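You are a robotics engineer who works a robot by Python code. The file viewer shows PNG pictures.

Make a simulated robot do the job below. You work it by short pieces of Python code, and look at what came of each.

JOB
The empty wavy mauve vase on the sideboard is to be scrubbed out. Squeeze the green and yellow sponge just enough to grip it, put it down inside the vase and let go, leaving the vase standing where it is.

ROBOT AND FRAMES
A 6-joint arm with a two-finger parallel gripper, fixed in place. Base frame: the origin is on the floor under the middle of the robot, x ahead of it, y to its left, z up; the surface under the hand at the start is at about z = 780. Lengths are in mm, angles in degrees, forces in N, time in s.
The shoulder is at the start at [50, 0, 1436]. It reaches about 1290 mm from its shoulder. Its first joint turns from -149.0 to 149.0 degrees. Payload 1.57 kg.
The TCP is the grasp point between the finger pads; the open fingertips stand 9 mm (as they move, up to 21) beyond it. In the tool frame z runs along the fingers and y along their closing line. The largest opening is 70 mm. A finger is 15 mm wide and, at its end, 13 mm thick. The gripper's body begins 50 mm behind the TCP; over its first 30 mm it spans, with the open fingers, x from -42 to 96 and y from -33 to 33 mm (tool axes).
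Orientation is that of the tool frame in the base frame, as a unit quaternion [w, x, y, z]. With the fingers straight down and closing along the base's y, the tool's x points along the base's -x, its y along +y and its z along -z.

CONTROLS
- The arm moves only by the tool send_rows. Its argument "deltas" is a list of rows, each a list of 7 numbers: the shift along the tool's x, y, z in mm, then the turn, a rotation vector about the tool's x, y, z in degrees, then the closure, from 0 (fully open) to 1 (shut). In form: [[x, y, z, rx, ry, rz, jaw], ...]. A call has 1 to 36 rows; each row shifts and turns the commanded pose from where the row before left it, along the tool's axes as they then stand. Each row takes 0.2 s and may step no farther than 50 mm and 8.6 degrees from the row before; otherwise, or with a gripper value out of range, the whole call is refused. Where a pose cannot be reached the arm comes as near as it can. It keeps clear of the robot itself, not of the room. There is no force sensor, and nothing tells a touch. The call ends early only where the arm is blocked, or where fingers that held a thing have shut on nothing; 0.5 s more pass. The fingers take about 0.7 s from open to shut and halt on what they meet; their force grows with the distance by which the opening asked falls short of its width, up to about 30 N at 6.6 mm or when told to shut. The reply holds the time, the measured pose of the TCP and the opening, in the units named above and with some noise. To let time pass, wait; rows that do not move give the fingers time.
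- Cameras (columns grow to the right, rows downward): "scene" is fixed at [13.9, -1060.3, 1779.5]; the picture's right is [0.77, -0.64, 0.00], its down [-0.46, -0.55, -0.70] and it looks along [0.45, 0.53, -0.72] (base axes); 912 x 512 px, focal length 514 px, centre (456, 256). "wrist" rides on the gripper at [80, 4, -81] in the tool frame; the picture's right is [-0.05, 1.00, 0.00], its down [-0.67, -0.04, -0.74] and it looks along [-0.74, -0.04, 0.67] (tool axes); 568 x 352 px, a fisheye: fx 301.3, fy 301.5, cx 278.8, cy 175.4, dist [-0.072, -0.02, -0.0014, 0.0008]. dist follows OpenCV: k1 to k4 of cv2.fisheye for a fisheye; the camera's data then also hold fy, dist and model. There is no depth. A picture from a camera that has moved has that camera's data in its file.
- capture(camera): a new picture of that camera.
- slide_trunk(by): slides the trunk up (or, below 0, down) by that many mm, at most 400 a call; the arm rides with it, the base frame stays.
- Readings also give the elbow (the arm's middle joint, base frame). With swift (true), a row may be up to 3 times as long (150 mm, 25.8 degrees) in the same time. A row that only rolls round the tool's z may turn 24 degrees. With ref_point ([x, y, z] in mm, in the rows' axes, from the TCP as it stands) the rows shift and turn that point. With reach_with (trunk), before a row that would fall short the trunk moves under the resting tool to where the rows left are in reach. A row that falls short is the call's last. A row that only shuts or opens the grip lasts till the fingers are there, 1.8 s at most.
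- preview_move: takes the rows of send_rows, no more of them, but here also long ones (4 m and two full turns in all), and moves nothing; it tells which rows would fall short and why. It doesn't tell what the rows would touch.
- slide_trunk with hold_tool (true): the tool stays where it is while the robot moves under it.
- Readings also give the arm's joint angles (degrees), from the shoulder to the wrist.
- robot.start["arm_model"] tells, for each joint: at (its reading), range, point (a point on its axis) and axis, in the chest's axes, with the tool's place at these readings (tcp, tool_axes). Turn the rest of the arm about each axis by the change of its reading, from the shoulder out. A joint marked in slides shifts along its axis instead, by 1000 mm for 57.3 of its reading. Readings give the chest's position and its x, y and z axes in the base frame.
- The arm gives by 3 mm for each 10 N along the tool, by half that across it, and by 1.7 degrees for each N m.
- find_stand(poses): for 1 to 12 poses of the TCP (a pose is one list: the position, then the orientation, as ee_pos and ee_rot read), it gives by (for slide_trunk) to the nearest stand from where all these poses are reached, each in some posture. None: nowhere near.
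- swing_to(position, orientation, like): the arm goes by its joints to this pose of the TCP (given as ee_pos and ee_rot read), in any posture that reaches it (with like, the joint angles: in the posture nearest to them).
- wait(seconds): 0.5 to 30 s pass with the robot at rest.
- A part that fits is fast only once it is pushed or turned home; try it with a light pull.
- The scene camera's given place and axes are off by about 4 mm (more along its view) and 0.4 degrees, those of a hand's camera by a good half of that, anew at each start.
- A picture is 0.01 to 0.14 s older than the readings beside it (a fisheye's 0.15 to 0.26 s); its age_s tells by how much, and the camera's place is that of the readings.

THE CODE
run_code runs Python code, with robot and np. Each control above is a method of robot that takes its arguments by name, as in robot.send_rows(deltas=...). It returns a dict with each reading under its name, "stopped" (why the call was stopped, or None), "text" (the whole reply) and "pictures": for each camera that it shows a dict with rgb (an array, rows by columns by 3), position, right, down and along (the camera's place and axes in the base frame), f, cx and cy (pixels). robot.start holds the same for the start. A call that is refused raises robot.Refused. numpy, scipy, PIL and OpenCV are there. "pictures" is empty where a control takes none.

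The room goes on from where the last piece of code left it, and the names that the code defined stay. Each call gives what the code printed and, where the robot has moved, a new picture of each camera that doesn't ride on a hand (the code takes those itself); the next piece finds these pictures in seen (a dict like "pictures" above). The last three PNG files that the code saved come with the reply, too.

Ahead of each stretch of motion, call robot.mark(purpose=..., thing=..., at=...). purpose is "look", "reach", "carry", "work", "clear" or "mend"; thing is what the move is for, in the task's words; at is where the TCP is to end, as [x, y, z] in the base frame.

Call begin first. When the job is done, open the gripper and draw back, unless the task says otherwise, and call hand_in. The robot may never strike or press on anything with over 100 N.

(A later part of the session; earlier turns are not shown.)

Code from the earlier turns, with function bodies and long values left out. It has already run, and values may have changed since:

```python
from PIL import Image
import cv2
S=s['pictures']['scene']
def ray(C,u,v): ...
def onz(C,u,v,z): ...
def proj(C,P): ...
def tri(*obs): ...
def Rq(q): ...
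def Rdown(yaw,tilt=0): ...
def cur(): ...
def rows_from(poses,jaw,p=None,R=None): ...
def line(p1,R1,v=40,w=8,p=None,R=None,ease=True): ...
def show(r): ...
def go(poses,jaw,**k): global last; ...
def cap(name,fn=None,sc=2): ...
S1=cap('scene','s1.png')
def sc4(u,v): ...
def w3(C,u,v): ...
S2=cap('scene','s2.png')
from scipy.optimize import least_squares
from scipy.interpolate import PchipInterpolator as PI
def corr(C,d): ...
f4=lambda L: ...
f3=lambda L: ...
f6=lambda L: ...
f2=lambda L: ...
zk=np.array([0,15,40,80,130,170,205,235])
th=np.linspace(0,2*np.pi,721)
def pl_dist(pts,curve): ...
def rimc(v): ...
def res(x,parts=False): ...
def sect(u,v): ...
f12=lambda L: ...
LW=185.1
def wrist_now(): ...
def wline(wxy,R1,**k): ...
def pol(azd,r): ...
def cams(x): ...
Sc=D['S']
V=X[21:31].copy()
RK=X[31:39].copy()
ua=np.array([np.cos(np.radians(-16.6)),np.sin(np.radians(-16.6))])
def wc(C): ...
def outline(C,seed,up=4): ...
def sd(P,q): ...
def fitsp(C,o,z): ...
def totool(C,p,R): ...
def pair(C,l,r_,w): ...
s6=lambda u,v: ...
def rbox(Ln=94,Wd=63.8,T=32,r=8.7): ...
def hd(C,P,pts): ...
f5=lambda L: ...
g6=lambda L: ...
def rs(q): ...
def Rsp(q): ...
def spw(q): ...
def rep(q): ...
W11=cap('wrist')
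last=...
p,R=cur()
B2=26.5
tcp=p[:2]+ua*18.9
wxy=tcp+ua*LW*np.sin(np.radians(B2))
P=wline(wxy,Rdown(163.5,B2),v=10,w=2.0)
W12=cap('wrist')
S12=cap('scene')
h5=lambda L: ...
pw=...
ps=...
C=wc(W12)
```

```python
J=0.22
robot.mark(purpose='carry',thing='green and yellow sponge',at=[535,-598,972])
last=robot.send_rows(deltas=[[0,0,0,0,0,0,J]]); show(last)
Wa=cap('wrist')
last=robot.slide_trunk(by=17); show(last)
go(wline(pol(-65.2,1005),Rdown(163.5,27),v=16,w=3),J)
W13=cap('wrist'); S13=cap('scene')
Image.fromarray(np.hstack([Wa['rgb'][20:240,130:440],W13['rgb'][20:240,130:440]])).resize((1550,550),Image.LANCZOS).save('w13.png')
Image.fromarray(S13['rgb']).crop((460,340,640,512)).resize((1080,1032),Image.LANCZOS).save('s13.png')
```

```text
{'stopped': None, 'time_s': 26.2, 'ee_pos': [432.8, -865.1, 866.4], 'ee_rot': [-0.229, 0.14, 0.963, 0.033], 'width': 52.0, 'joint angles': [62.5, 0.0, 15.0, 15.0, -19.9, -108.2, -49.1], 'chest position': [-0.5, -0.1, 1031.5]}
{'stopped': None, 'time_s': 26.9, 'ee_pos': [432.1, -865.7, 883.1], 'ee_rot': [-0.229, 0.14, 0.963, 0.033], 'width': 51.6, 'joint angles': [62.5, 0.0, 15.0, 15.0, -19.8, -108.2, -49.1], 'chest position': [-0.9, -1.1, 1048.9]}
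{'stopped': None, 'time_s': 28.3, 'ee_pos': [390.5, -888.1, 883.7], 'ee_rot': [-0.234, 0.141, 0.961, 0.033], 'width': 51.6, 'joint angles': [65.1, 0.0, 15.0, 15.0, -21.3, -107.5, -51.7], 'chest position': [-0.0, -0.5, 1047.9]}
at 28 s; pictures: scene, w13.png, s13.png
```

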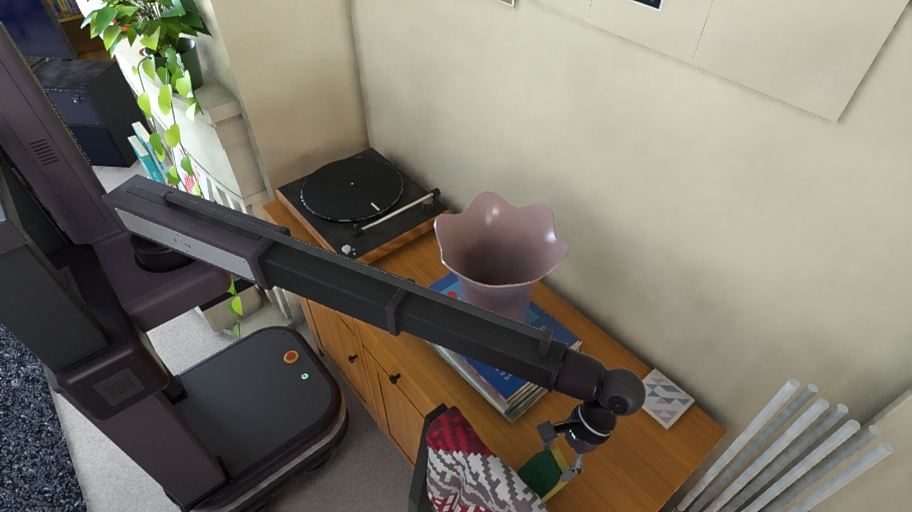

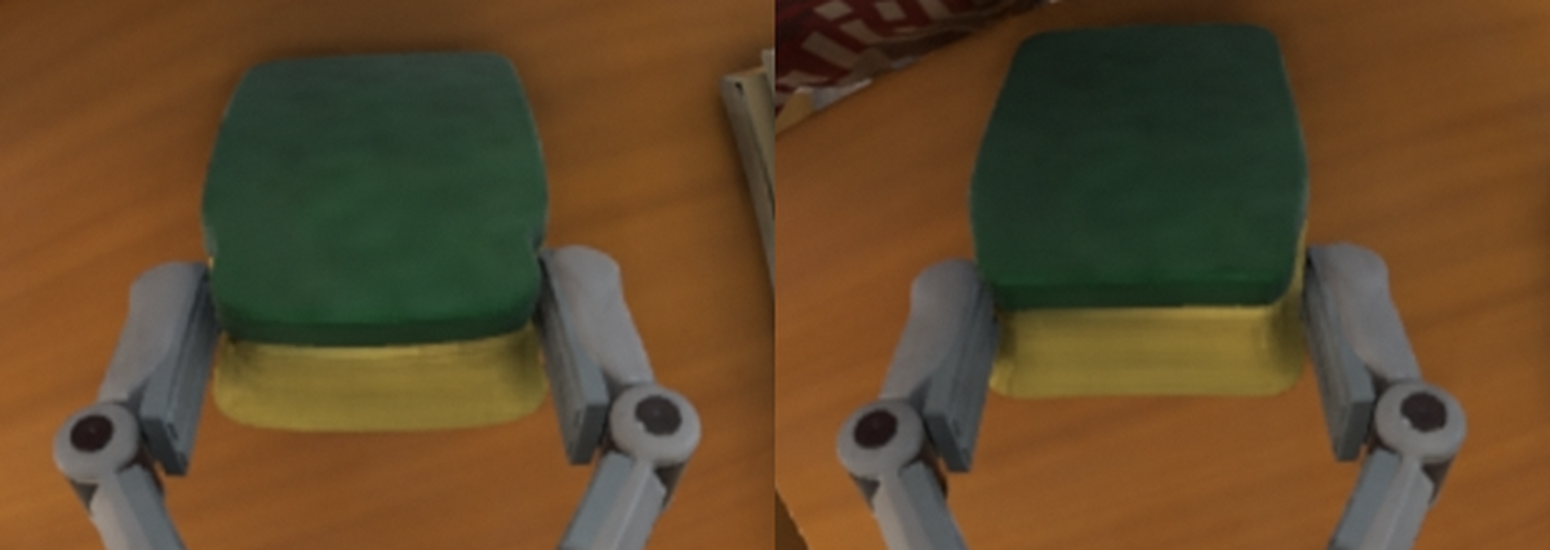

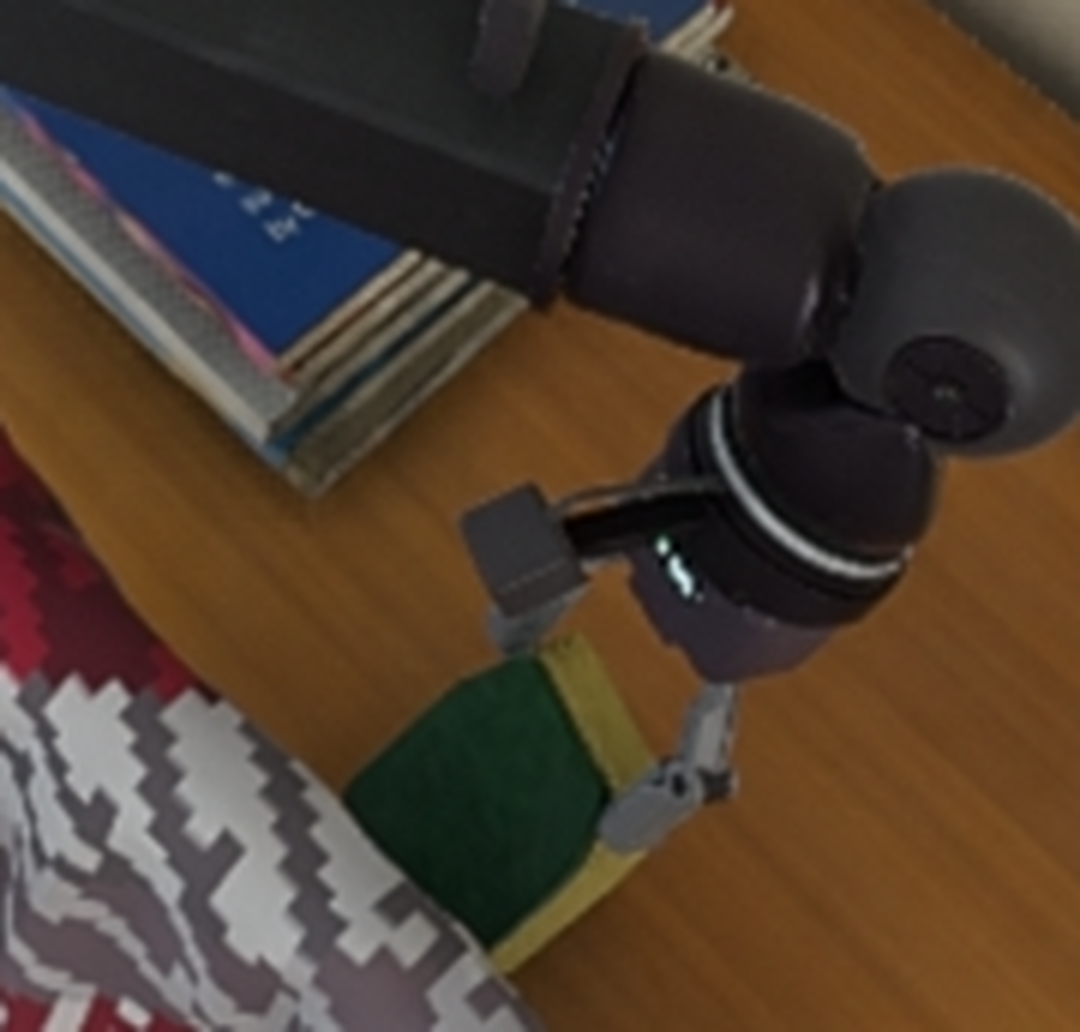

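```python
Wb=cap('wrist')
last=robot.wait(seconds=2); show(last)
Wc=cap('wrist')
def fl(A,B_,box):
    x0,y0,x1,y1=box; a=A['rgb'][y0:y1,x0:x1].astype(np.float32).mean(2); b=B_['rgb'][y0:y1,x0:x1].astype(np.float32).mean(2)
    M=np.eye(2,3,dtype=np.float32); cc,M=cv2.findTransformECC(a,b,M,cv2.MOTION_TRANSLATION); return round(cc,3),M[:,2]
print(fl(W13,Wb,(225,120,335,186)),fl(Wb,Wc,(225,120,335,186)))
Image.fromarray(Wc['rgb']).crop((130,20,440,240)).resize((1550,1100),Image.LANCZOS).save('w13.png')
```

```text
{'stopped': None, 'time_s': 30.3, 'ee_pos': [391.2, -888.3, 883.3], 'ee_rot': [-0.234, 0.14, 0.961, 0.031], 'width': 51.6, 'joint angles': [65.1, 0.0, 15.0, 15.0, -21.3, -107.6, -51.8], 'chest position': [0.1, -0.5, 1047.9]}
(1.0, array([-0.01,  0.  ], dtype=float32)) (0.968, array([0.64, 4.41], dtype=float32))
at 30 s; pictures: scene, w13.png
```

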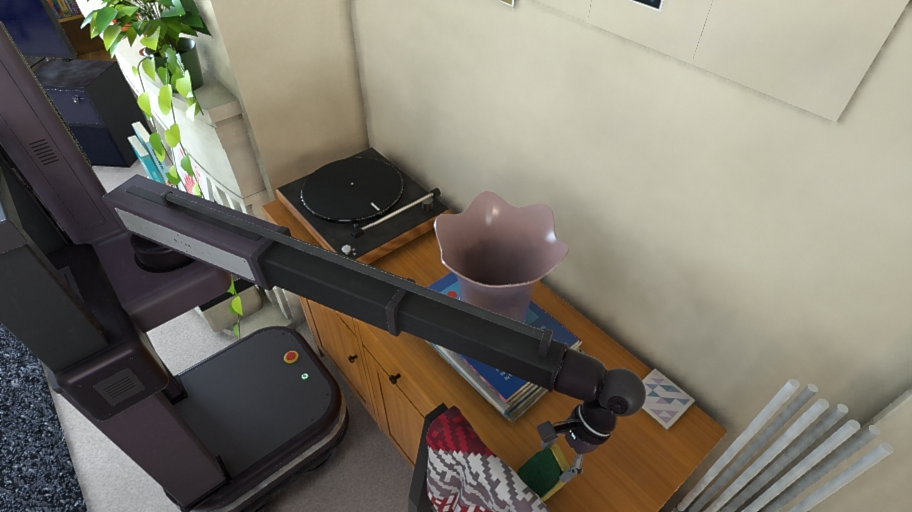

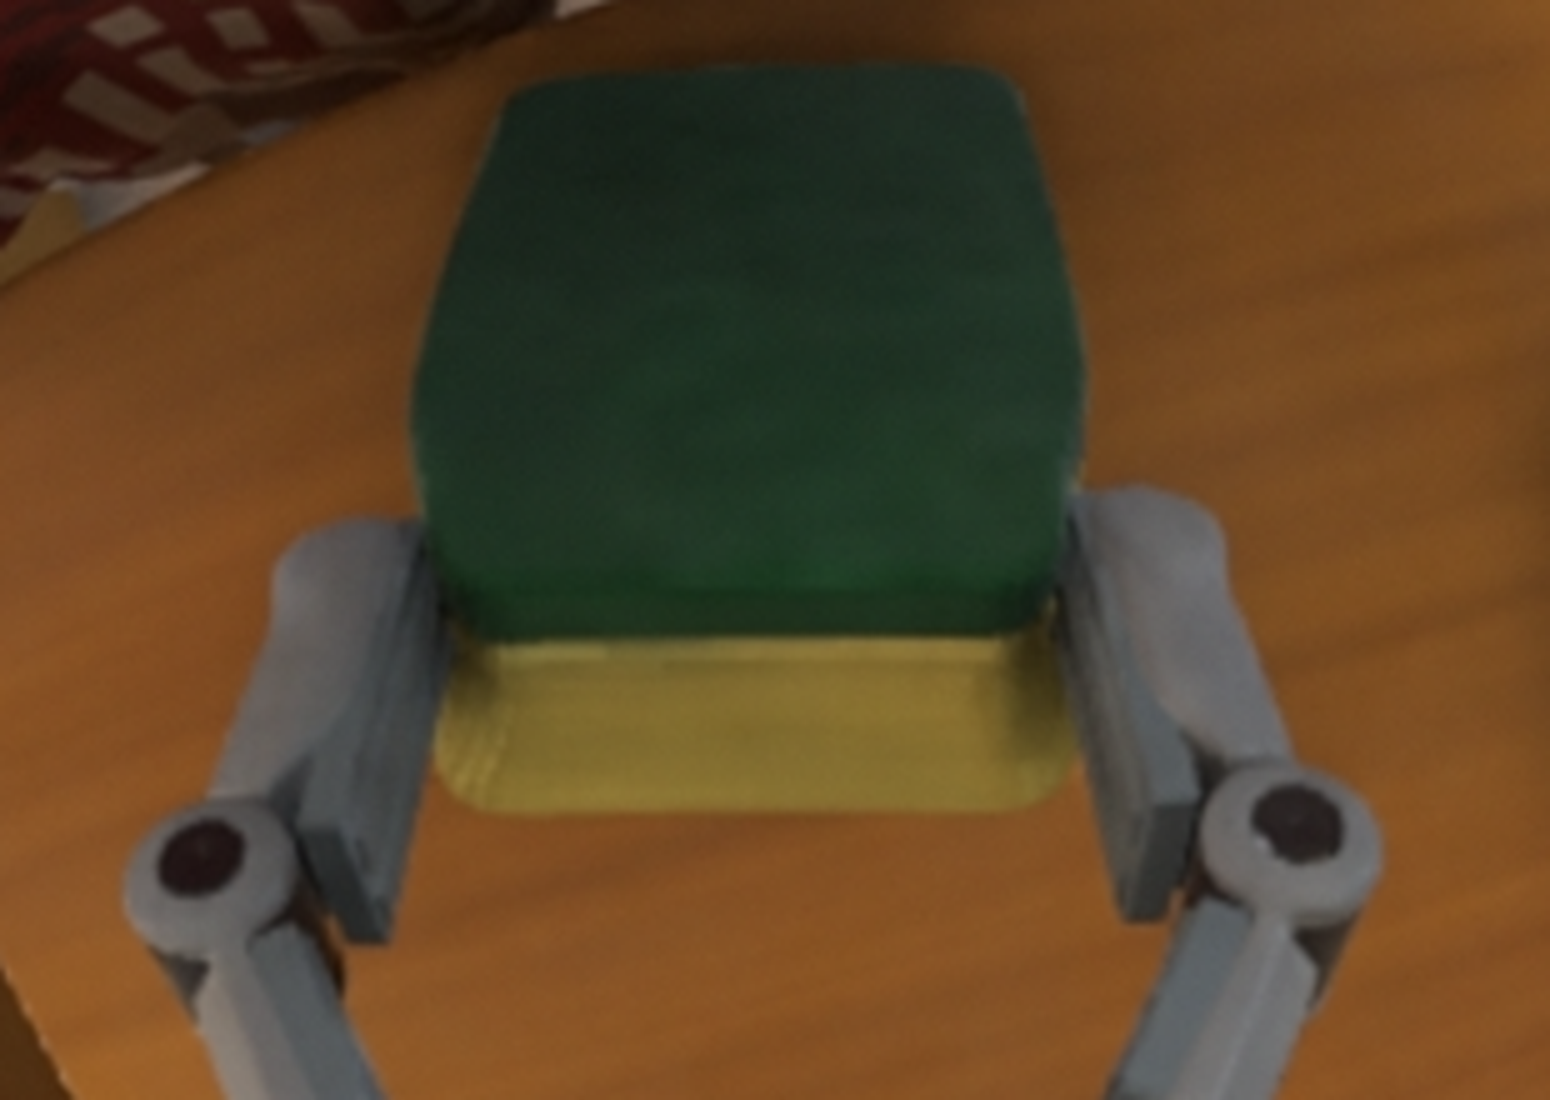

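```python
last=robot.wait(seconds=1.5)
Wd=cap('wrist'); print(fl(Wc,Wd,(225,120,335,186)),fl(Wc,Wd,(235,24,330,60)),last['width'])
p,R=cur(); C=wc(Wd)
def pairt(C,l,r_,w):
    p,R=cur(); o,d1=ray(C,*l); _,d2=ray(C,*r_); y=R.as_matrix()[:,1]
    e1=d1/np.linalg.norm(d1-y*(d1@y)); e2=d2/np.linalg.norm(d2-y*(d2@y)); t=w/abs((e2-e1)@y)
    m=o+t*(e1+e2)/2; return R.inv().apply(m-p),round(m[2],1)
print('far green',pairt(C,*h5([(512,79),(1014,63)]),63.8)); print('mid green',pairt(C,*h5([(440,300),(1066,275)]),63.8))
T=totool(C,p,R)
for nm,uv,x in [('top green',(760,592),9),('top yellow',(760,813),-21)]:
    o,d=ray(T,*h5([uv])[0]); print(nm,o+d*(x-o[0])/d[0])
o,d=ray(T,*h5([(1078,490)])[0]); print('tip',o+d*(7.5-o[0])/d[0])
```

```text
(0.999, array([0.12, 0.02], dtype=float32)) (0.993, array([0.16, 0.03], dtype=float32)) 51.6
far green (array([ 17.03,   3.62, 101.07]), np.float64(801.3))
mid green (array([10.71,  1.75, 53.21]), np.float64(840.9))
top green [9.   2.18 6.58]
top yellow [-21.     0.84  10.28]
tip [ 7.5  29.21 20.48]
at 32 s; pictures: scene
```

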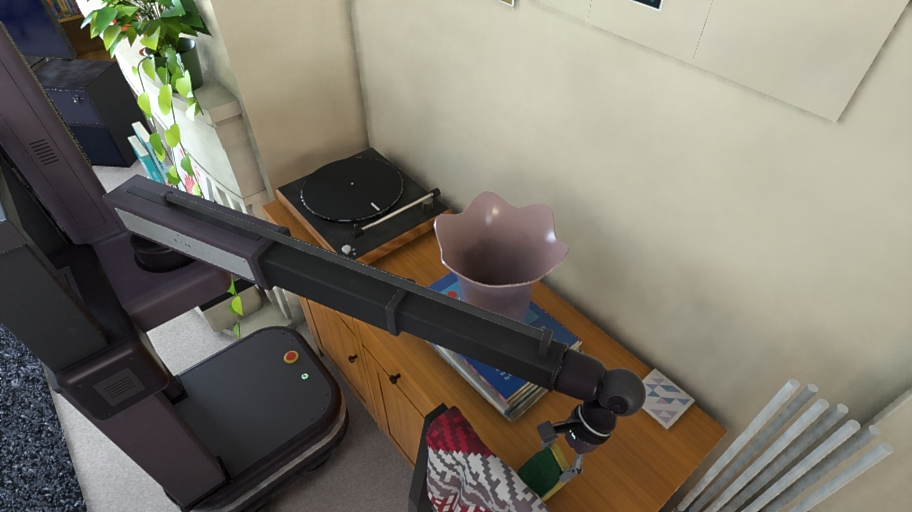

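```python
robot.mark(purpose='carry',thing='green and yellow sponge',at=[535,-598,972])
last=robot.slide_trunk(by=385); show(last); r14=last
W14=cap('wrist'); S14=cap('scene','s14.png')
print(fl(Wd,W14,(225,120,335,186)))
Image.fromarray(W14['rgb']).crop((130,20,440,240)).resize((1550,1100),Image.LANCZOS).save('w14.png')
```

```text
{'stopped': None, 'time_s': 36.5, 'ee_pos': [390.7, -887.7, 1267.7], 'ee_rot': [-0.234, 0.14, 0.962, 0.031], 'width': 51.6, 'joint angles': [65.1, 0.0, 15.0, 15.0, -21.2, -107.5, -51.7], 'chest position': [0.7, 0.3, 1433.1]}
(0.903, array([-0.5 ,  0.89], dtype=float32))
at 37 s; pictures: scene, s14.png, w14.png
```

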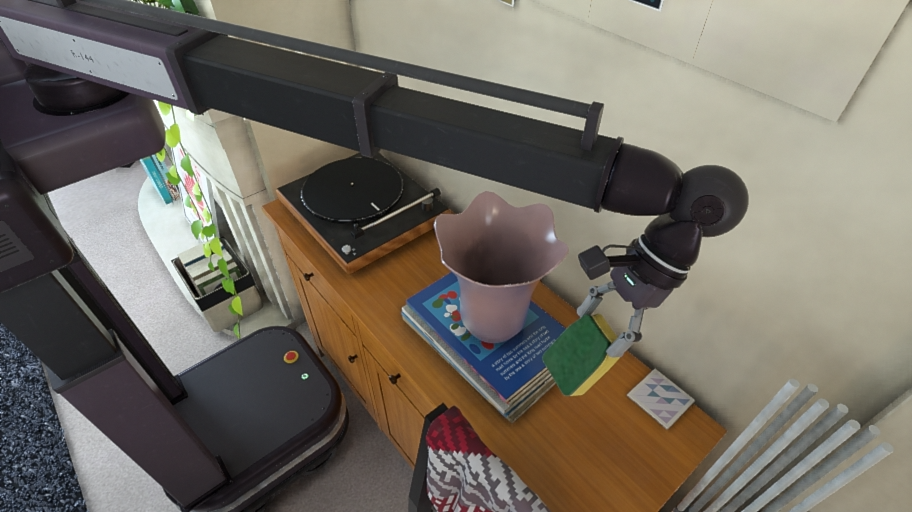

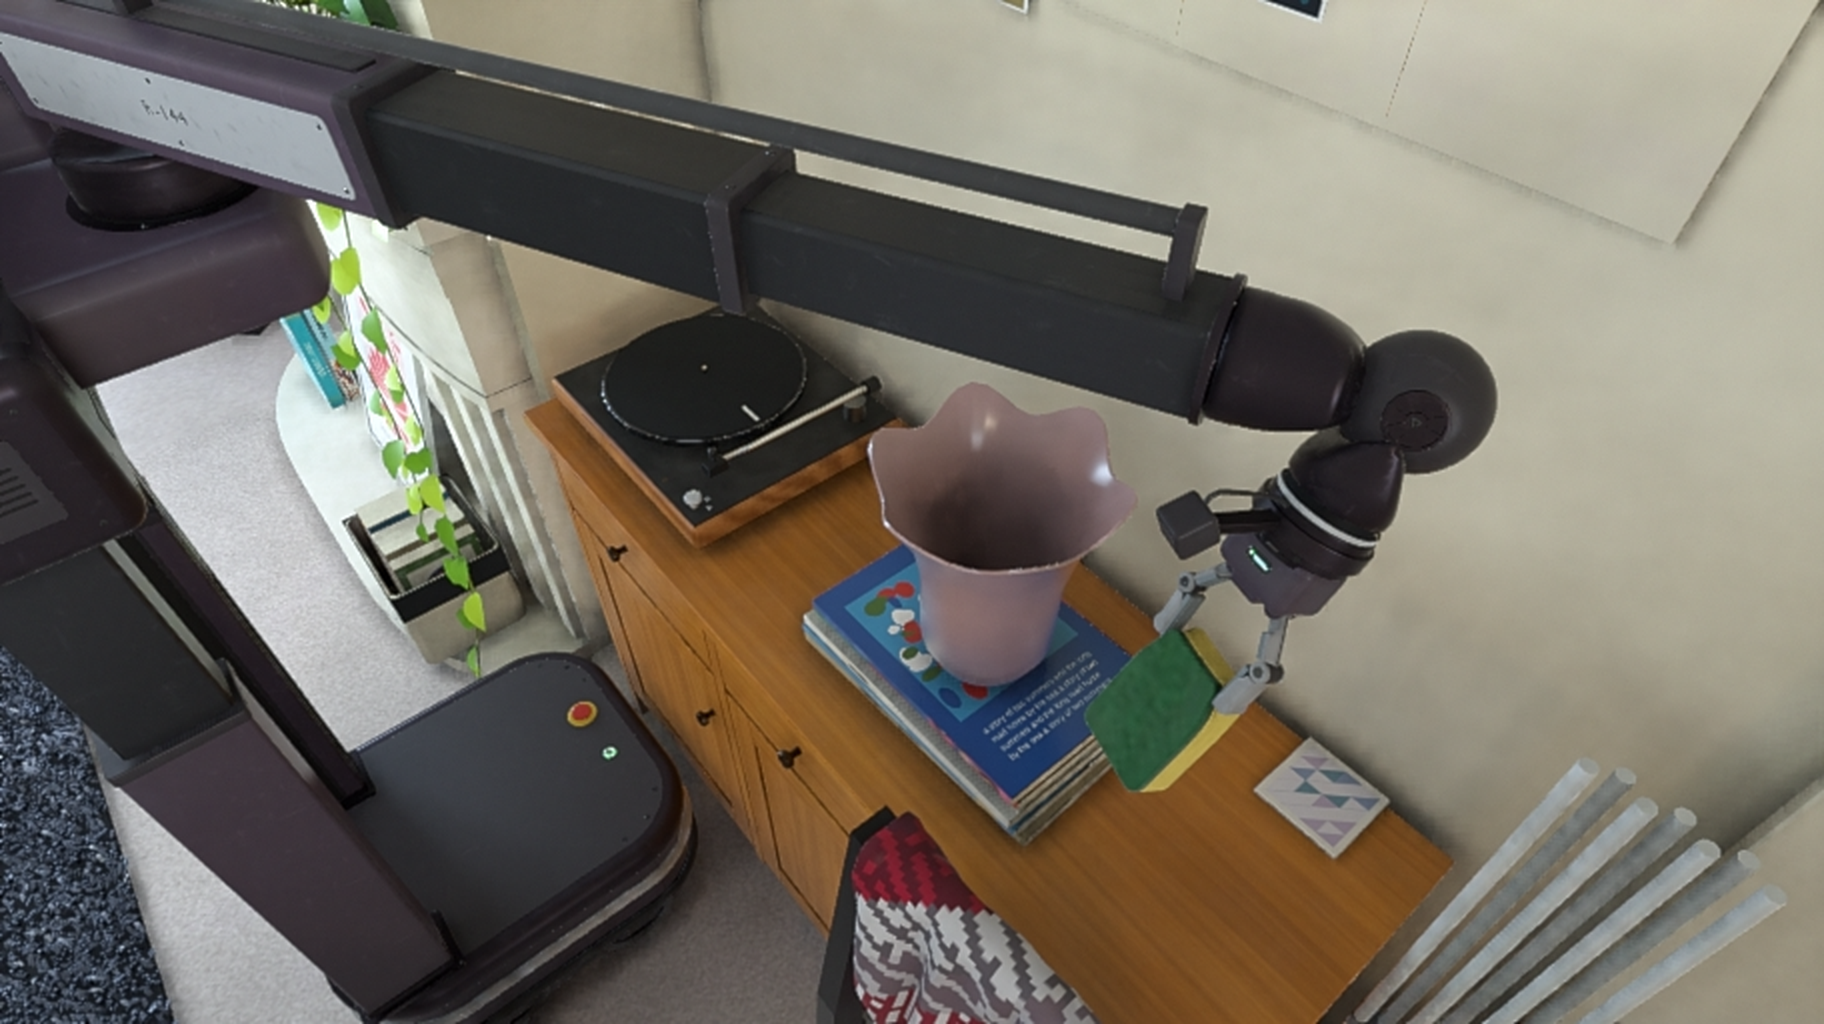

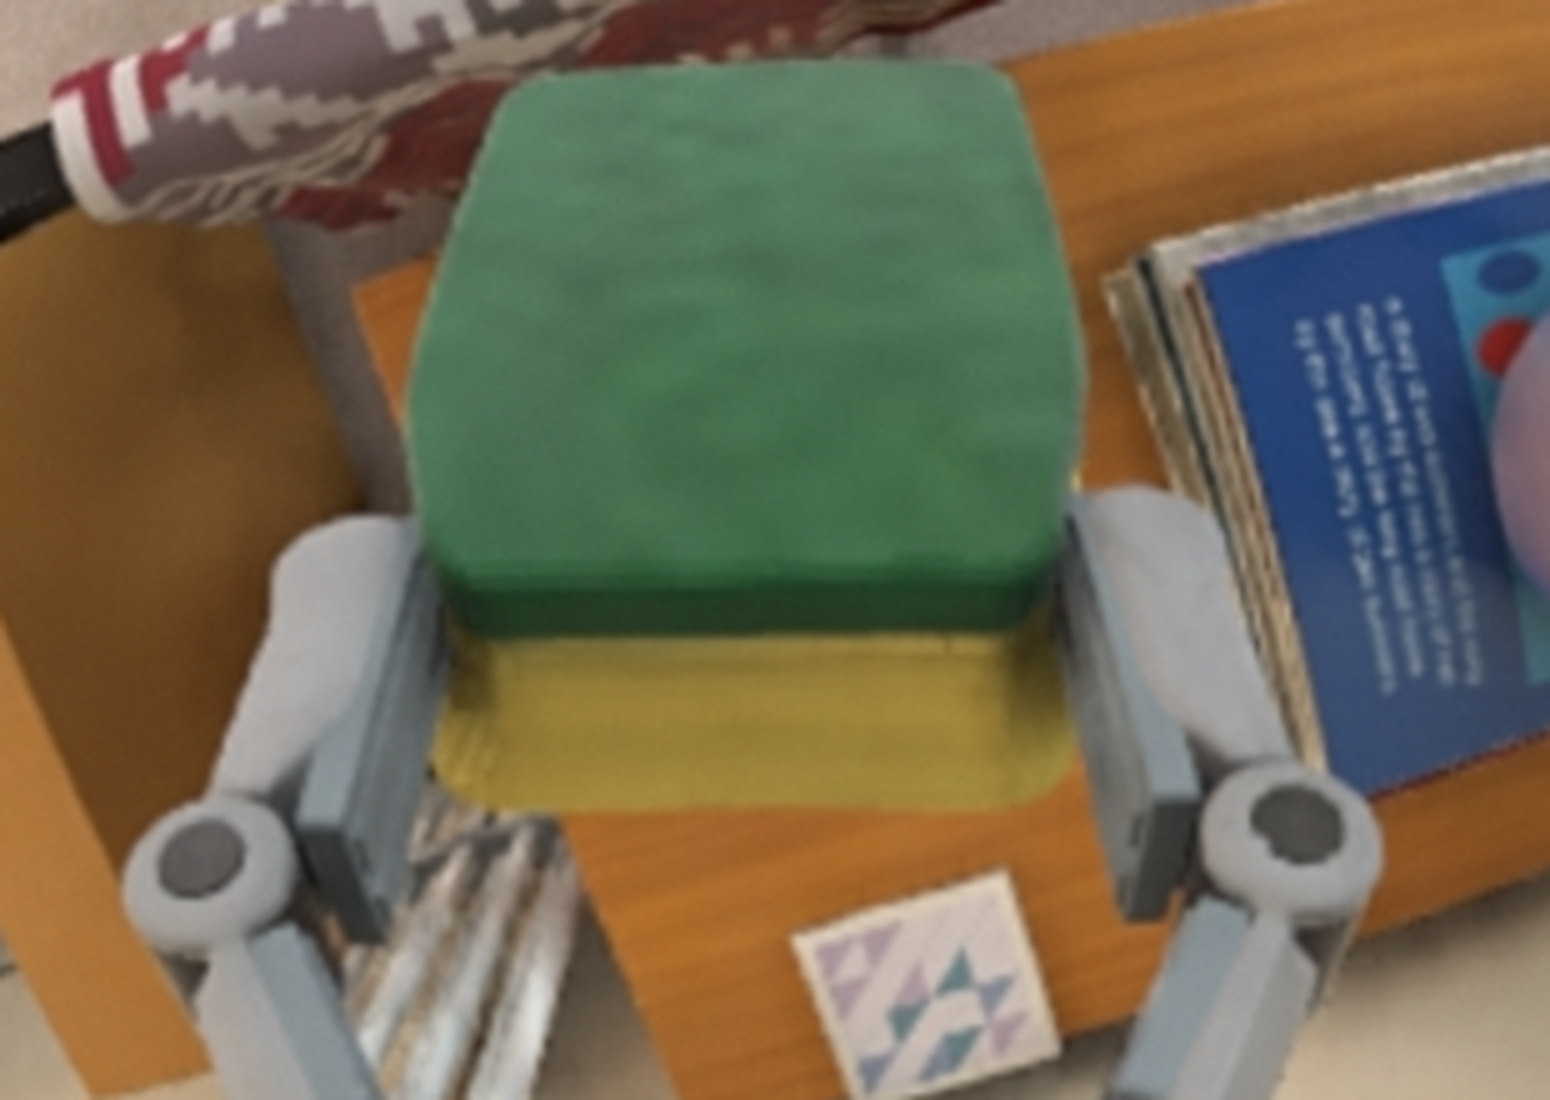

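```python
import itertools
def box(c,h,M=np.eye(3)): return np.array([np.array(c)+M@(np.array(s)*h) for s in itertools.product((-1,1),repeat=3)])
Mc=np.c_[[-0.05,1,0],[-0.67,-0.04,-0.74],[-0.74,-0.04,0.67]]
camb=box(np.array([80,4,-81])-Mc[:,2]*12,np.array([13,12,12.]),Mc)
backb=box([-31,0,-77],np.array([11,15,21.]))
bodyb=box([0,0,-75],np.array([21,30,19.]))
ring=np.array([[35*np.cos(a),35*np.sin(a),z] for a in np.linspace(0,2*np.pi,24) for z in(-92,-115)])
views=[(S,robot.start['ee_pos'],robot.start['ee_rot']),(S1,[519.6,-330.1,1249.9],[-0.003,0.608,0.794,0.002]),(S2,[478.4,-526.0,1250.1],[0.002,0.539,0.842,-0.001]),(S14,r14['ee_pos'],r14['ee_rot'])]
tiles=[]
for Sx,pp,qq in views:
    Rr=Rq(qq); c=proj(Sc,np.array(pp)+Rr.apply([30,0,-70]))[0]; x0=int(c[0]-70); y0=max(0,int(c[1]-55))
    im=cv2.resize(Sx['rgb'][y0:y0+110,x0:x0+140],None,fx=6,fy=6,interpolation=cv2.INTER_CUBIC); im=np.clip(im*1.3,0,255).astype(np.uint8)
    for Pn,col in((camb,(255,0,0)),(backb,(0,255,0)),(bodyb,(0,200,255)),(ring,(255,255,0))):
        for uv in proj(Sc,np.array(pp)+Rr.apply(Pn)): cv2.circle(im,(int((uv[0]-x0+.5)*6),int((uv[1]-y0+.5)*6)),3,col,-1)
    tiles.append(im)
Image.fromarray(np.vstack([np.hstack(tiles[:2]),np.hstack(tiles[2:])])).save('h.png')
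```

```text
at 37 s; pictures: h.png
```

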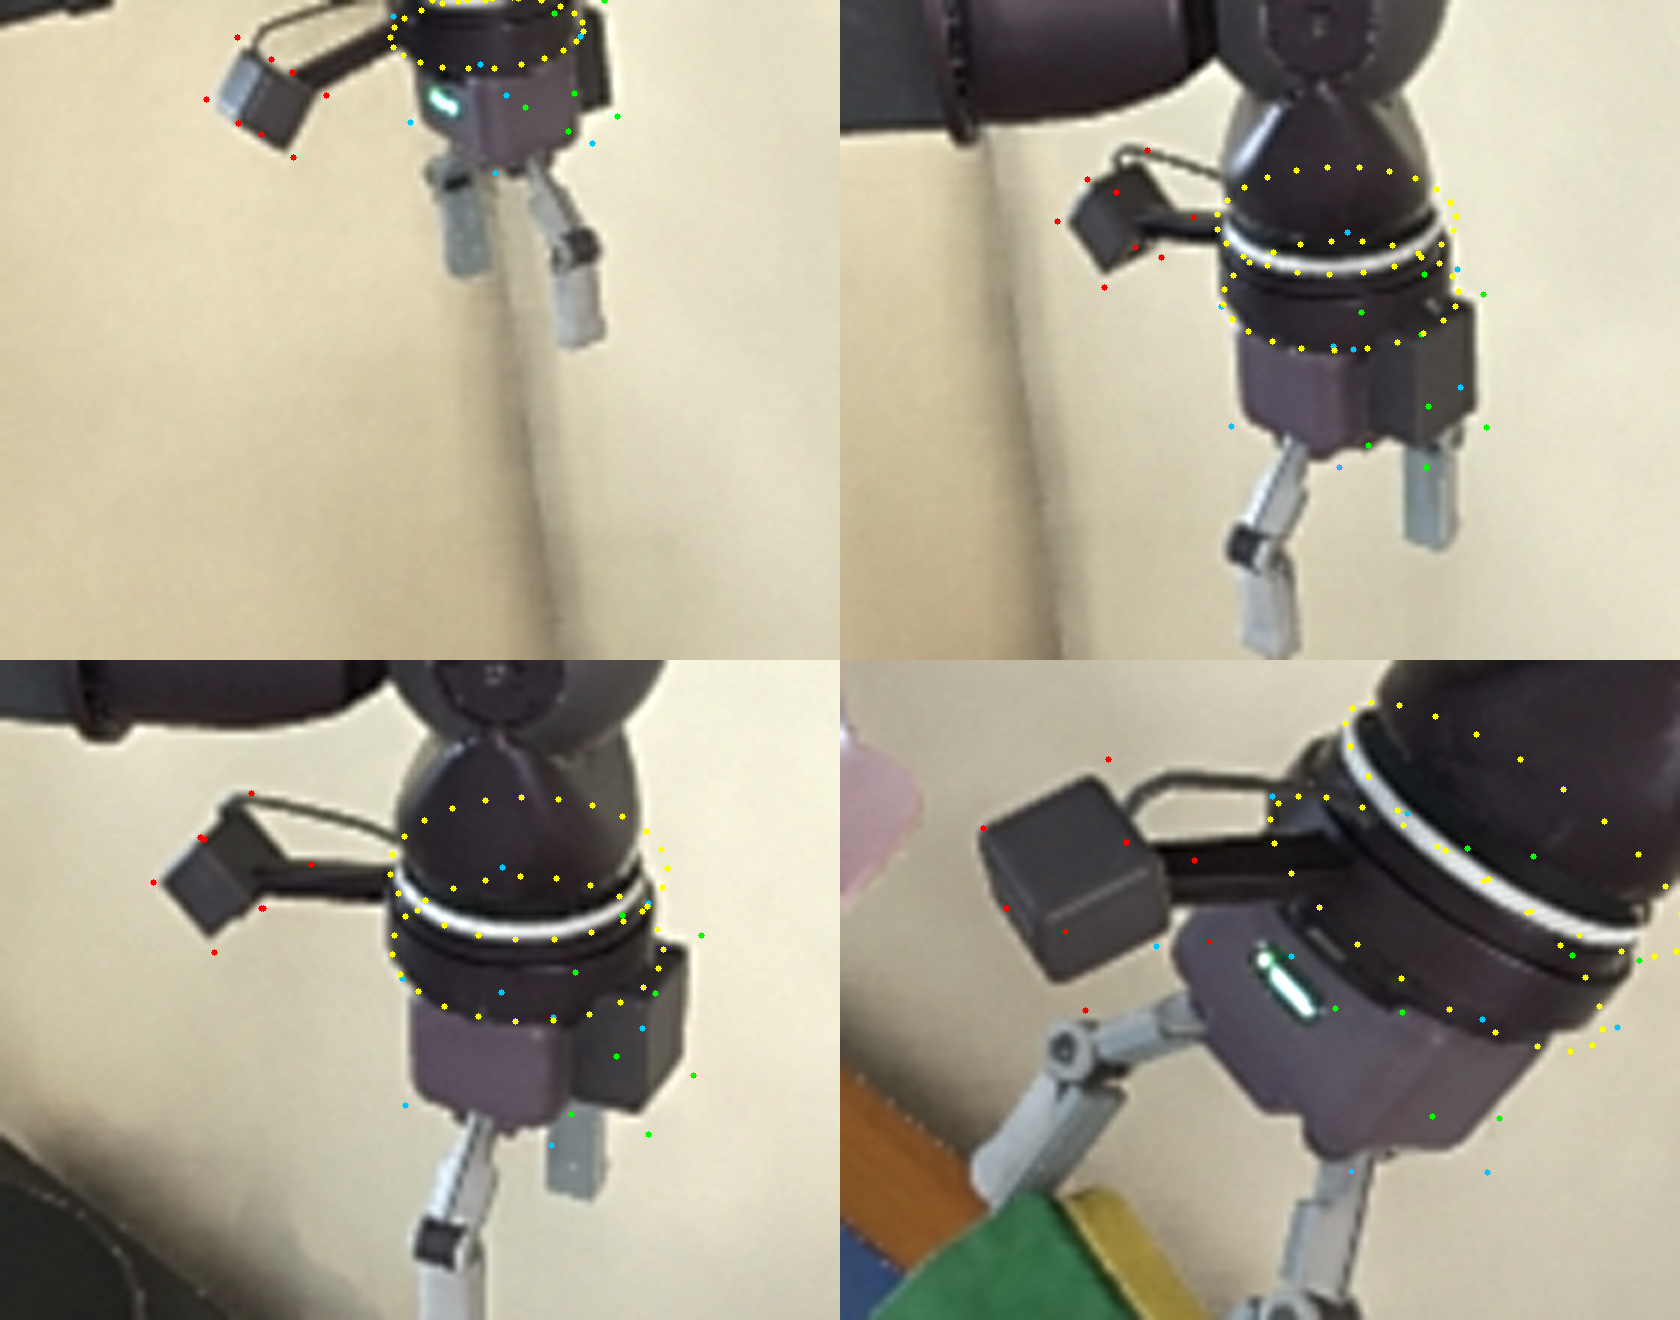

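```python
prof=PI(np.r_[zk,255],np.r_[RK,119])
def rin(z): return prof(np.clip(z-V[2],0,255))-4.5
camb=box(np.array([81,4,-81.5])-Mc[:,2]*12,np.array([11,11,11.]),Mc)
def fing(op): return np.array([[x,s*(op/2+t),z] for x in(-8,8) for s in(-1,1) for t,z in((13,12),(18,-25))])
spg=np.array([[x+dx,y,z] for x in(-21,9) for y in(-31,34) for z,dx in((10,0),(95,4))])
parts={'cam':camb,'back':backb,'body':bodyb,'ring':ring,'fing':fing(70),'sponge':spg}
for zt in (968,972,980,990):
  for tilt in (0,4):
    for off in (18,21,24,27):
        Rr=Rdown(0,tilt); out={}
        for k,Pn in parts.items():
            Q=Rr.apply(Pn)+[-off,0,zt]; out[k]=round(float((rin(Q[:,2])-np.hypot(Q[:,0],Q[:,1])).min()),1)
        print(zt,tilt,off,out)
```

```text
968 0 18 {'cam': -1.9, 'back': 17.0, 'body': 29.7, 'ring': 34.9, 'fing': 14.6, 'sponge': 15.5}
968 0 21 {'cam': 1.0, 'back': 14.1, 'body': 27.3, 'ring': 31.9, 'fing': 13.2, 'sponge': 13.3}
968 0 24 {'cam': 3.9, 'back': 11.2, 'body': 24.8, 'ring': 28.9, 'fing': 11.7, 'sponge': 11.0}
968 0 27 {'cam': 6.9, 'back': 8.3, 'body': 22.3, 'ring': 26.0, 'fing': 10.1, 'sponge': 8.7}
968 4 18 {'cam': 7.8, 'back': 12.8, 'body': 26.3, 'ring': 27.5, 'fing': 13.8, 'sponge': 18.8}
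968 4 21 {'cam': 10.8, 'back': 9.9, 'body': 23.8, 'ring': 24.5, 'fing': 12.3, 'sponge': 16.5}
968 4 24 {'cam': 13.7, 'back': 6.9, 'body': 21.3, 'ring': 21.5, 'fing': 10.7, 'sponge': 14.2}
968 4 27 {'cam': 16.6, 'back': 4.0, 'body': 18.7, 'ring': 18.5, 'fing': 9.1, 'sponge': 11.8}
972 0 18 {'cam': -0.2, 'back': 17.7, 'body': 30.4, 'ring': 37.1, 'fing': 15.2, 'sponge': 16.5}
972 0 21 {'cam': 2.8, 'back': 14.8, 'body': 28.0, 'ring': 34.1, 'fing': 13.8, 'sponge': 14.3}
972 0 24 {'cam': 5.7, 'back': 11.9, 'body': 25.5, 'ring': 31.1, 'fing': 12.3, 'sponge': 12.0}
972 0 27 {'cam': 8.7, 'back': 9.0, 'body': 23.0, 'ring': 28.1, 'fing': 10.7, 'sponge': 9.7}
972 4 18 {'cam': 10.3, 'back': 13.5, 'body': 27.0, 'ring': 29.3, 'fing': 14.3, 'sponge': 19.1}
972 4 21 {'cam': 13.3, 'back': 10.6, 'body': 24.5, 'ring': 26.3, 'fing': 12.9, 'sponge': 16.9}
972 4 24 {'cam': 16.2, 'back': 7.6, 'body': 22.0, 'ring': 23.3, 'fing': 11.3, 'sponge': 14.5}
972 4 27 {'cam': 19.1, 'back': 4.7, 'body': 19.4, 'ring': 20.3, 'fing': 9.7, 'sponge': 12.1}
980 0 18 {'cam': 4.6, 'back': 19.2, 'body': 31.9, 'ring': 42.3, 'fing': 16.4, 'sponge': 18.0}
980 0 21 {'cam': 7.5, 'back': 16.3, 'body': 29.5, 'ring': 39.3, 'fing': 14.9, 'sponge': 15.8}
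980 0 24 {'cam': 10.5, 'back': 13.4, 'body': 27.0, 'ring': 36.3, 'fing': 13.3, 'sponge': 13.5}
980 0 27 {'cam': 13.4, 'back': 10.5, 'body': 24.5, 'ring': 33.3, 'fing': 11.5, 'sponge': 11.2}
980 4 18 {'cam': 15.8, 'back': 14.9, 'body': 28.5, 'ring': 34.2, 'fing': 15.6, 'sponge': 19.8}
980 4 21 {'cam': 18.7, 'back': 12.0, 'body': 26.0, 'ring': 31.2, 'fing': 14.2, 'sponge': 17.5}
980 4 24 {'cam': 21.7, 'back': 9.1, 'body': 23.4, 'ring': 28.2, 'fing': 12.6, 'sponge': 15.2}
980 4 27 {'cam': 24.6, 'back': 6.2, 'body': 20.9, 'ring': 25.2, 'fing': 10.9, 'sponge': 12.8}
990 0 18 {'cam': 11.5, 'back': 21.4, 'body': 34.1, 'ring': 49.0, 'fing': 17.3, 'sponge': 18.7}
990 0 21 {'cam': 14.4, 'back': 18.5, 'body': 31.7, 'ring': 46.0, 'fing': 15.8, 'sponge': 16.5}
990 0 24 {'cam': 17.3, 'back': 15.6, 'body': 29.2, 'ring': 43.1, 'fing': 14.2, 'sponge': 14.2}
990 0 27 {'cam': 20.3, 'back': 12.7, 'body': 26.7, 'ring': 40.1, 'fing': 12.5, 'sponge': 11.9}
990 4 18 {'cam': 22.2, 'back': 17.0, 'body': 30.6, 'ring': 41.0, 'fing': 17.3, 'sponge': 20.8}
990 4 21 {'cam': 25.1, 'back': 14.1, 'body': 28.1, 'ring': 38.0, 'fing': 15.9, 'sponge': 18.5}
990 4 24 {'cam': 28.0, 'back': 11.1, 'body': 25.6, 'ring': 35.0, 'fing': 14.3, 'sponge': 16.1}
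990 4 27 {'cam': 31.0, 'back': 8.2, 'body': 23.0, 'ring': 32.0, 'fing': 12.7, 'sponge': 13.7}
at 37 s; pictures: none, as the robot has not moved
```

```python
YAW=135; ex=np.array([np.cos(np.radians(YAW)),np.sin(np.radians(YAW))]); Rv=Rdown(YAW,5)
VC=np.array([519.0,-579.0]); tcp=VC-18.5*ex; wxy=tcp-Rv.apply([0,0,LW])[:2]
P=wline(wxy,Rv,v=30,w=5); print(len(P),P[-1][0])
robot.mark(purpose='carry',thing='green and yellow sponge',at=[float(tcp[0]),float(tcp[1]),968])
go(P,J); r15=last
W15=cap('wrist'); S15=cap('scene')
def overlay(C,raw,sc,fn,boxx=None):
    im=cv2.resize(raw['rgb'],None,fx=sc,fy=sc,interpolation=cv2.INTER_CUBIC)
    for Pn,col in((rimc(V)[::6],(0,255,0)),(np.c_[V[0]+V[8]*np.cos(th),V[1]+V[8]*np.sin(th),th*0+V[9]][::18],(255,255,0))):
        Pn=Pn[((Pn-C['position'])@C['along'])/np.linalg.norm(Pn-C['position'],axis=1)>.3]
        if len(Pn):
            for uv in proj(C,Pn): cv2.circle(im,(int((uv[0]+.5)*sc),int((uv[1]+.5)*sc)),2,col,-1)
    I=Image.fromarray(im)
    if boxx: I=I.crop([b*sc for b in boxx])
    I.save(fn)
overlay(wc(W15),W15,3,'w15.png'); overlay(Sc,S15,4,'s15.png',(380,20,640,360))
```

```text
13 [ 532.08 -592.08 1248.8 ]
{'stopped': None, 'time_s': 39.0, 'ee_pos': [503.0, -654.7, 1249.6], 'ee_rot': [-0.084, 0.333, 0.939, 0.02], 'width': 51.6, 'joint angles': [54.6, 0.0, 9.9, 9.9, -3.5, -99.3, -15.9], 'chest position': [0.7, -0.1, 1433.3]}
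at 39 s; pictures: scene, w15.png, s15.png
```

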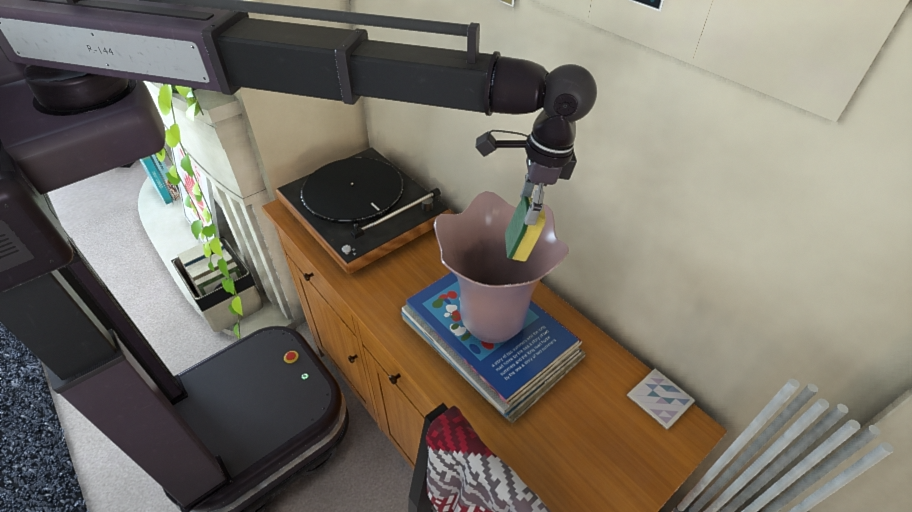

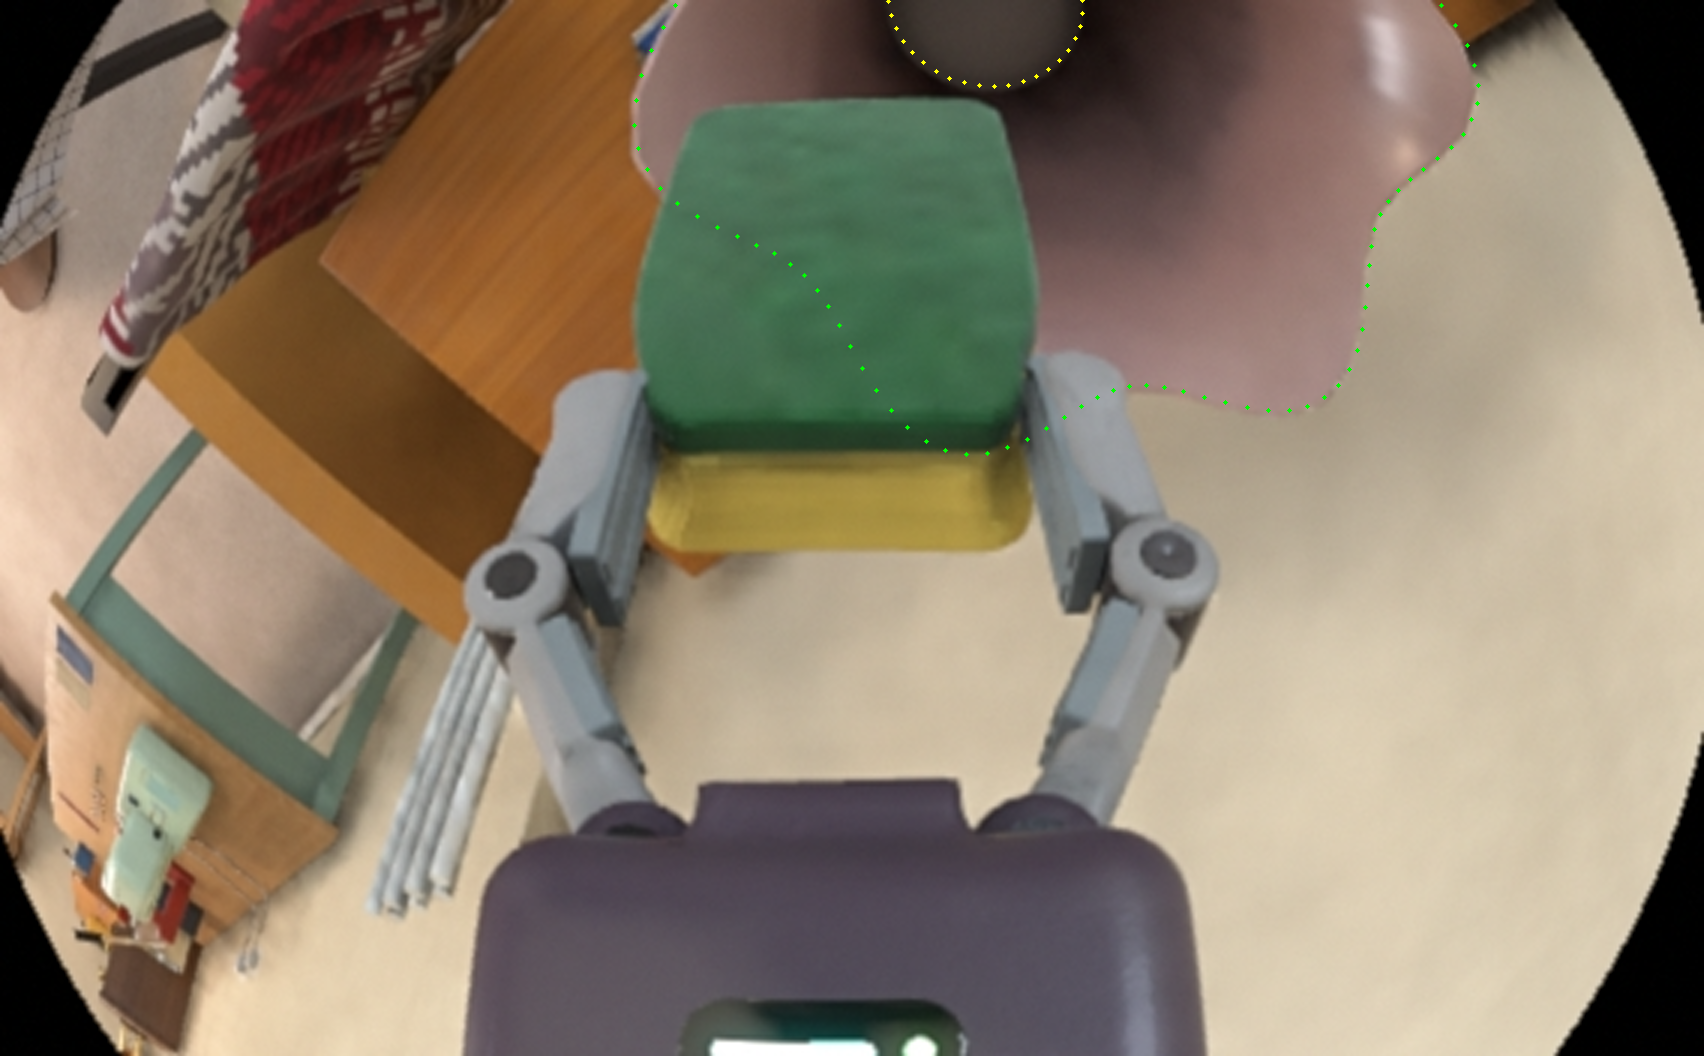

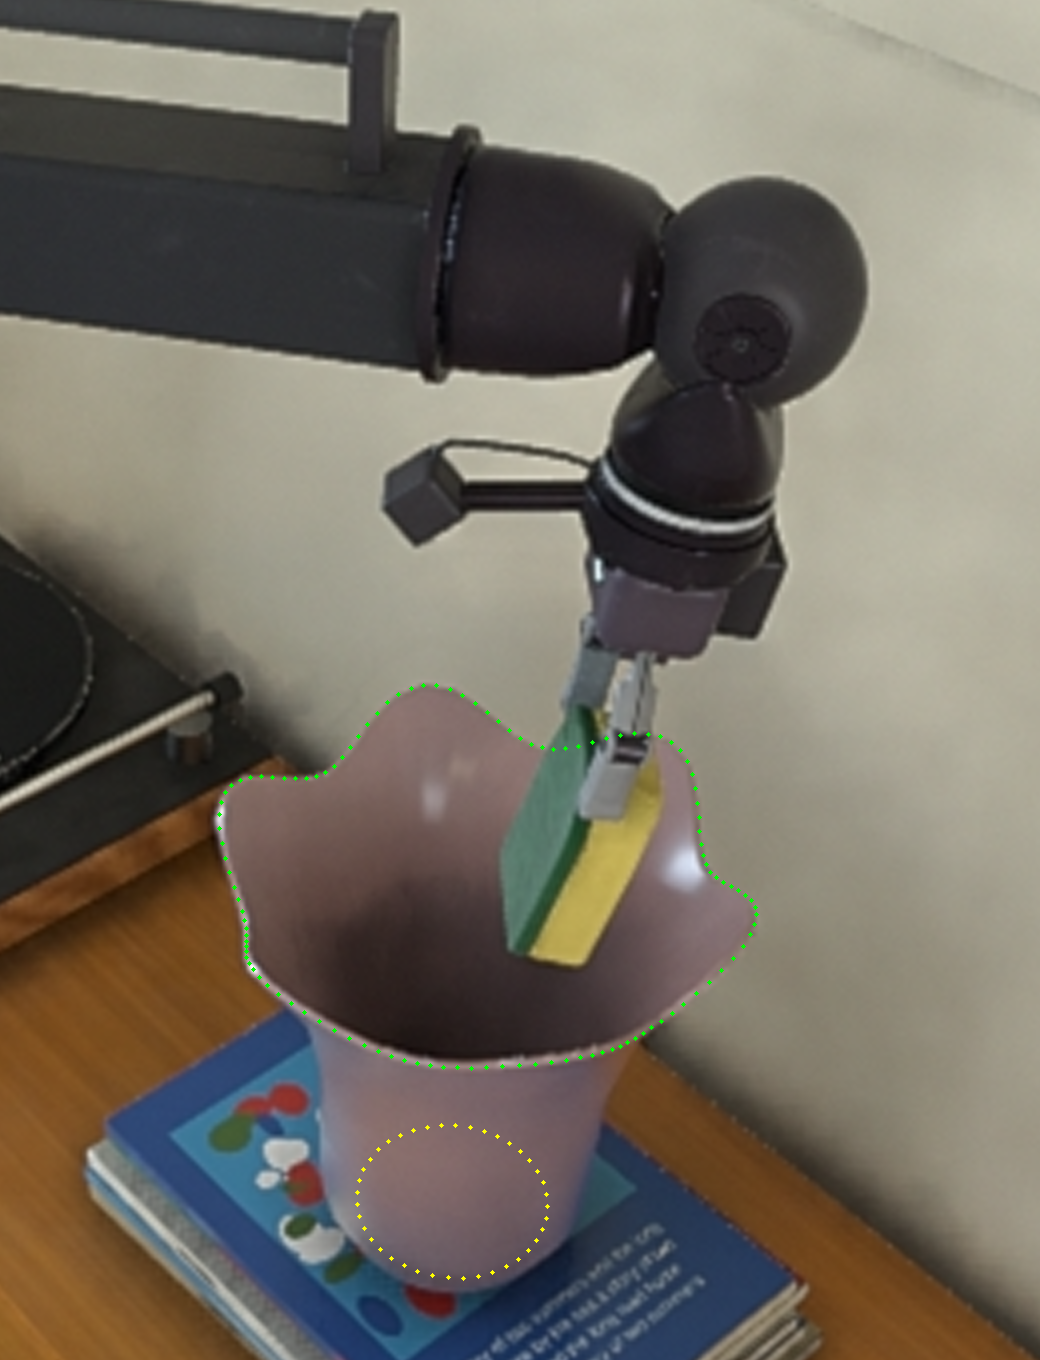

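```python
print(r15['text'])
P=wline(wxy,Rv,v=22,w=4); print(len(P),P[-1][0]); print(robot.preview_move(deltas=rows_from(P,J))['text'])
p,R=cur(); print(p-R.apply([0,0,LW]),wrist_now())
```

```text
time_s: 39.0
ee_pos: [503.0, -654.7, 1249.6]
ee_rot: [-0.084, 0.333, 0.939, 0.02]
width: 51.6
joint angles: [54.6, 0.0, 9.9, 9.9, -3.5, -99.3, -15.9]
elbow: [472.0, -591.4, 1435.0]
out of reach, approached as far as the arm can: row 10 (row 10: the arm can't take that pose from this posture; short by 10.0 mm and 1.0 degrees)
joints allow a turn about the tool's z of: [180.0, -150.0]
trunk travel left (down, up): [-929.0, 41.0]
chest position: [0.7, -0.1, 1433.3]
chest axes: [[1.0, 0.0, 0.0001], [0.0, 1.0, 0.0004], [-0.0001, -0.0004, 1.0]]
5 [ 532.08 -592.08 1249.  ]
every row is in reach
[ 529.73 -672.01 1431.94] [ 529.73 -672.01 1433.4 ]
at 39 s; pictures: scene
```

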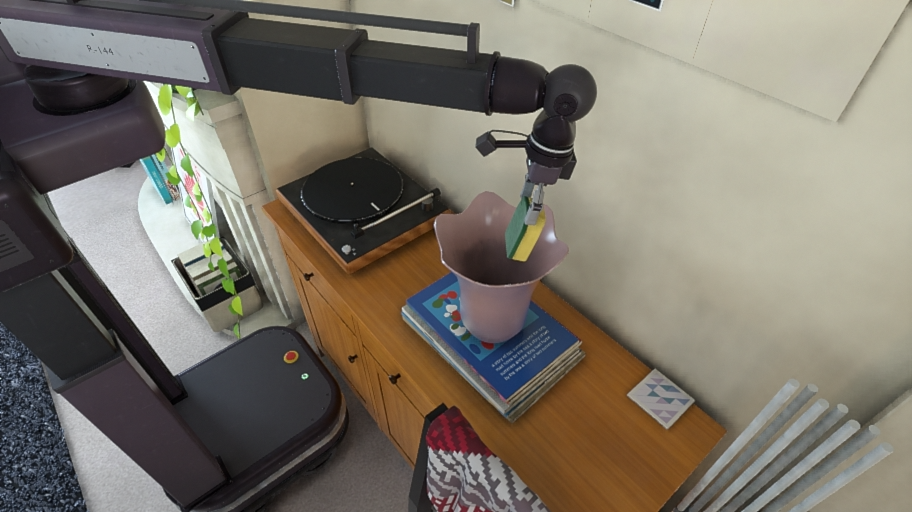

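```python
def wrist_now():
    p,R=cur(); return p-R.apply([0,0,LW])
P=wline(wxy,Rv,v=22,w=4); t=robot.preview_move(deltas=rows_from(P,J))['text']; print(t)
if 'every row' in t:
    go(P,J); r16=last; print(last['text'])
    W16=cap('wrist'); S16=cap('scene')
    overlay(wc(W16),W16,3,'w16.png'); overlay(Sc,S16,4,'s16.png',(380,20,640,360))
    def clear(dz):
        p,R=cur(); out={}
        for k,Pn in parts.items():
            Q=R.apply(Pn)+p+[-V[0],-V[1],dz]; out[k]=round(float((rin(Q[:,2])-np.hypot(Q[:,0],Q[:,1])).min()),1)
        return round(p[2]+dz,1),out,'arm over rim',round(last['chest position'][2]+dz-29-V[5]-V[6],1)
    for dz in(-250,-270,-279): print(clear(dz))
```

```text
every row is in reach
{'stopped': None, 'time_s': 40.4, 'ee_pos': [529.0, -591.5, 1248.1], 'ee_rot': [-0.04, 0.381, 0.923, 0.023], 'width': 51.6, 'joint angles': [51.0, 0.0, 8.6, 8.6, 0.0, -95.3, -6.1], 'chest position': [0.7, 0.2, 1433.3]}
time_s: 40.4
ee_pos: [529.0, -591.5, 1248.1]
ee_rot: [-0.04, 0.381, 0.923, 0.023]
width: 51.6
joint angles: [51.0, 0.0, 8.6, 8.6, 0.0, -95.3, -6.1]
elbow: [478.5, -525.7, 1435.0]
joints allow a turn about the tool's z of: [170.0, -160.0]
trunk travel left (down, up): [-929.0, 41.0]
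chest position: [0.7, 0.2, 1433.3]
chest axes: [[1.0, 0.0, 0.0002], [0.0, 1.0, 0.0001], [-0.0002, -0.0001, 1.0]]
(np.float64(998.1), {'cam': 27.8, 'back': 18.7, 'body': 31.1, 'ring': 45.0, 'fing': 16.6, 'sponge': 23.5}, 'arm over rim', np.float64(37.9))
(np.float64(978.1), {'cam': 16.1, 'back': 14.3, 'body': 26.6, 'ring': 31.9, 'fing': 13.1, 'sponge': 21.5}, 'arm over rim', np.float64(17.9))
(np.float64(969.1), {'cam': 10.0, 'back': 12.7, 'body': 24.9, 'ring': 27.1, 'fing': 11.8, 'sponge': 20.8}, 'arm over rim', np.float64(8.9))
at 40 s; pictures: scene, w16.png, s16.png
```

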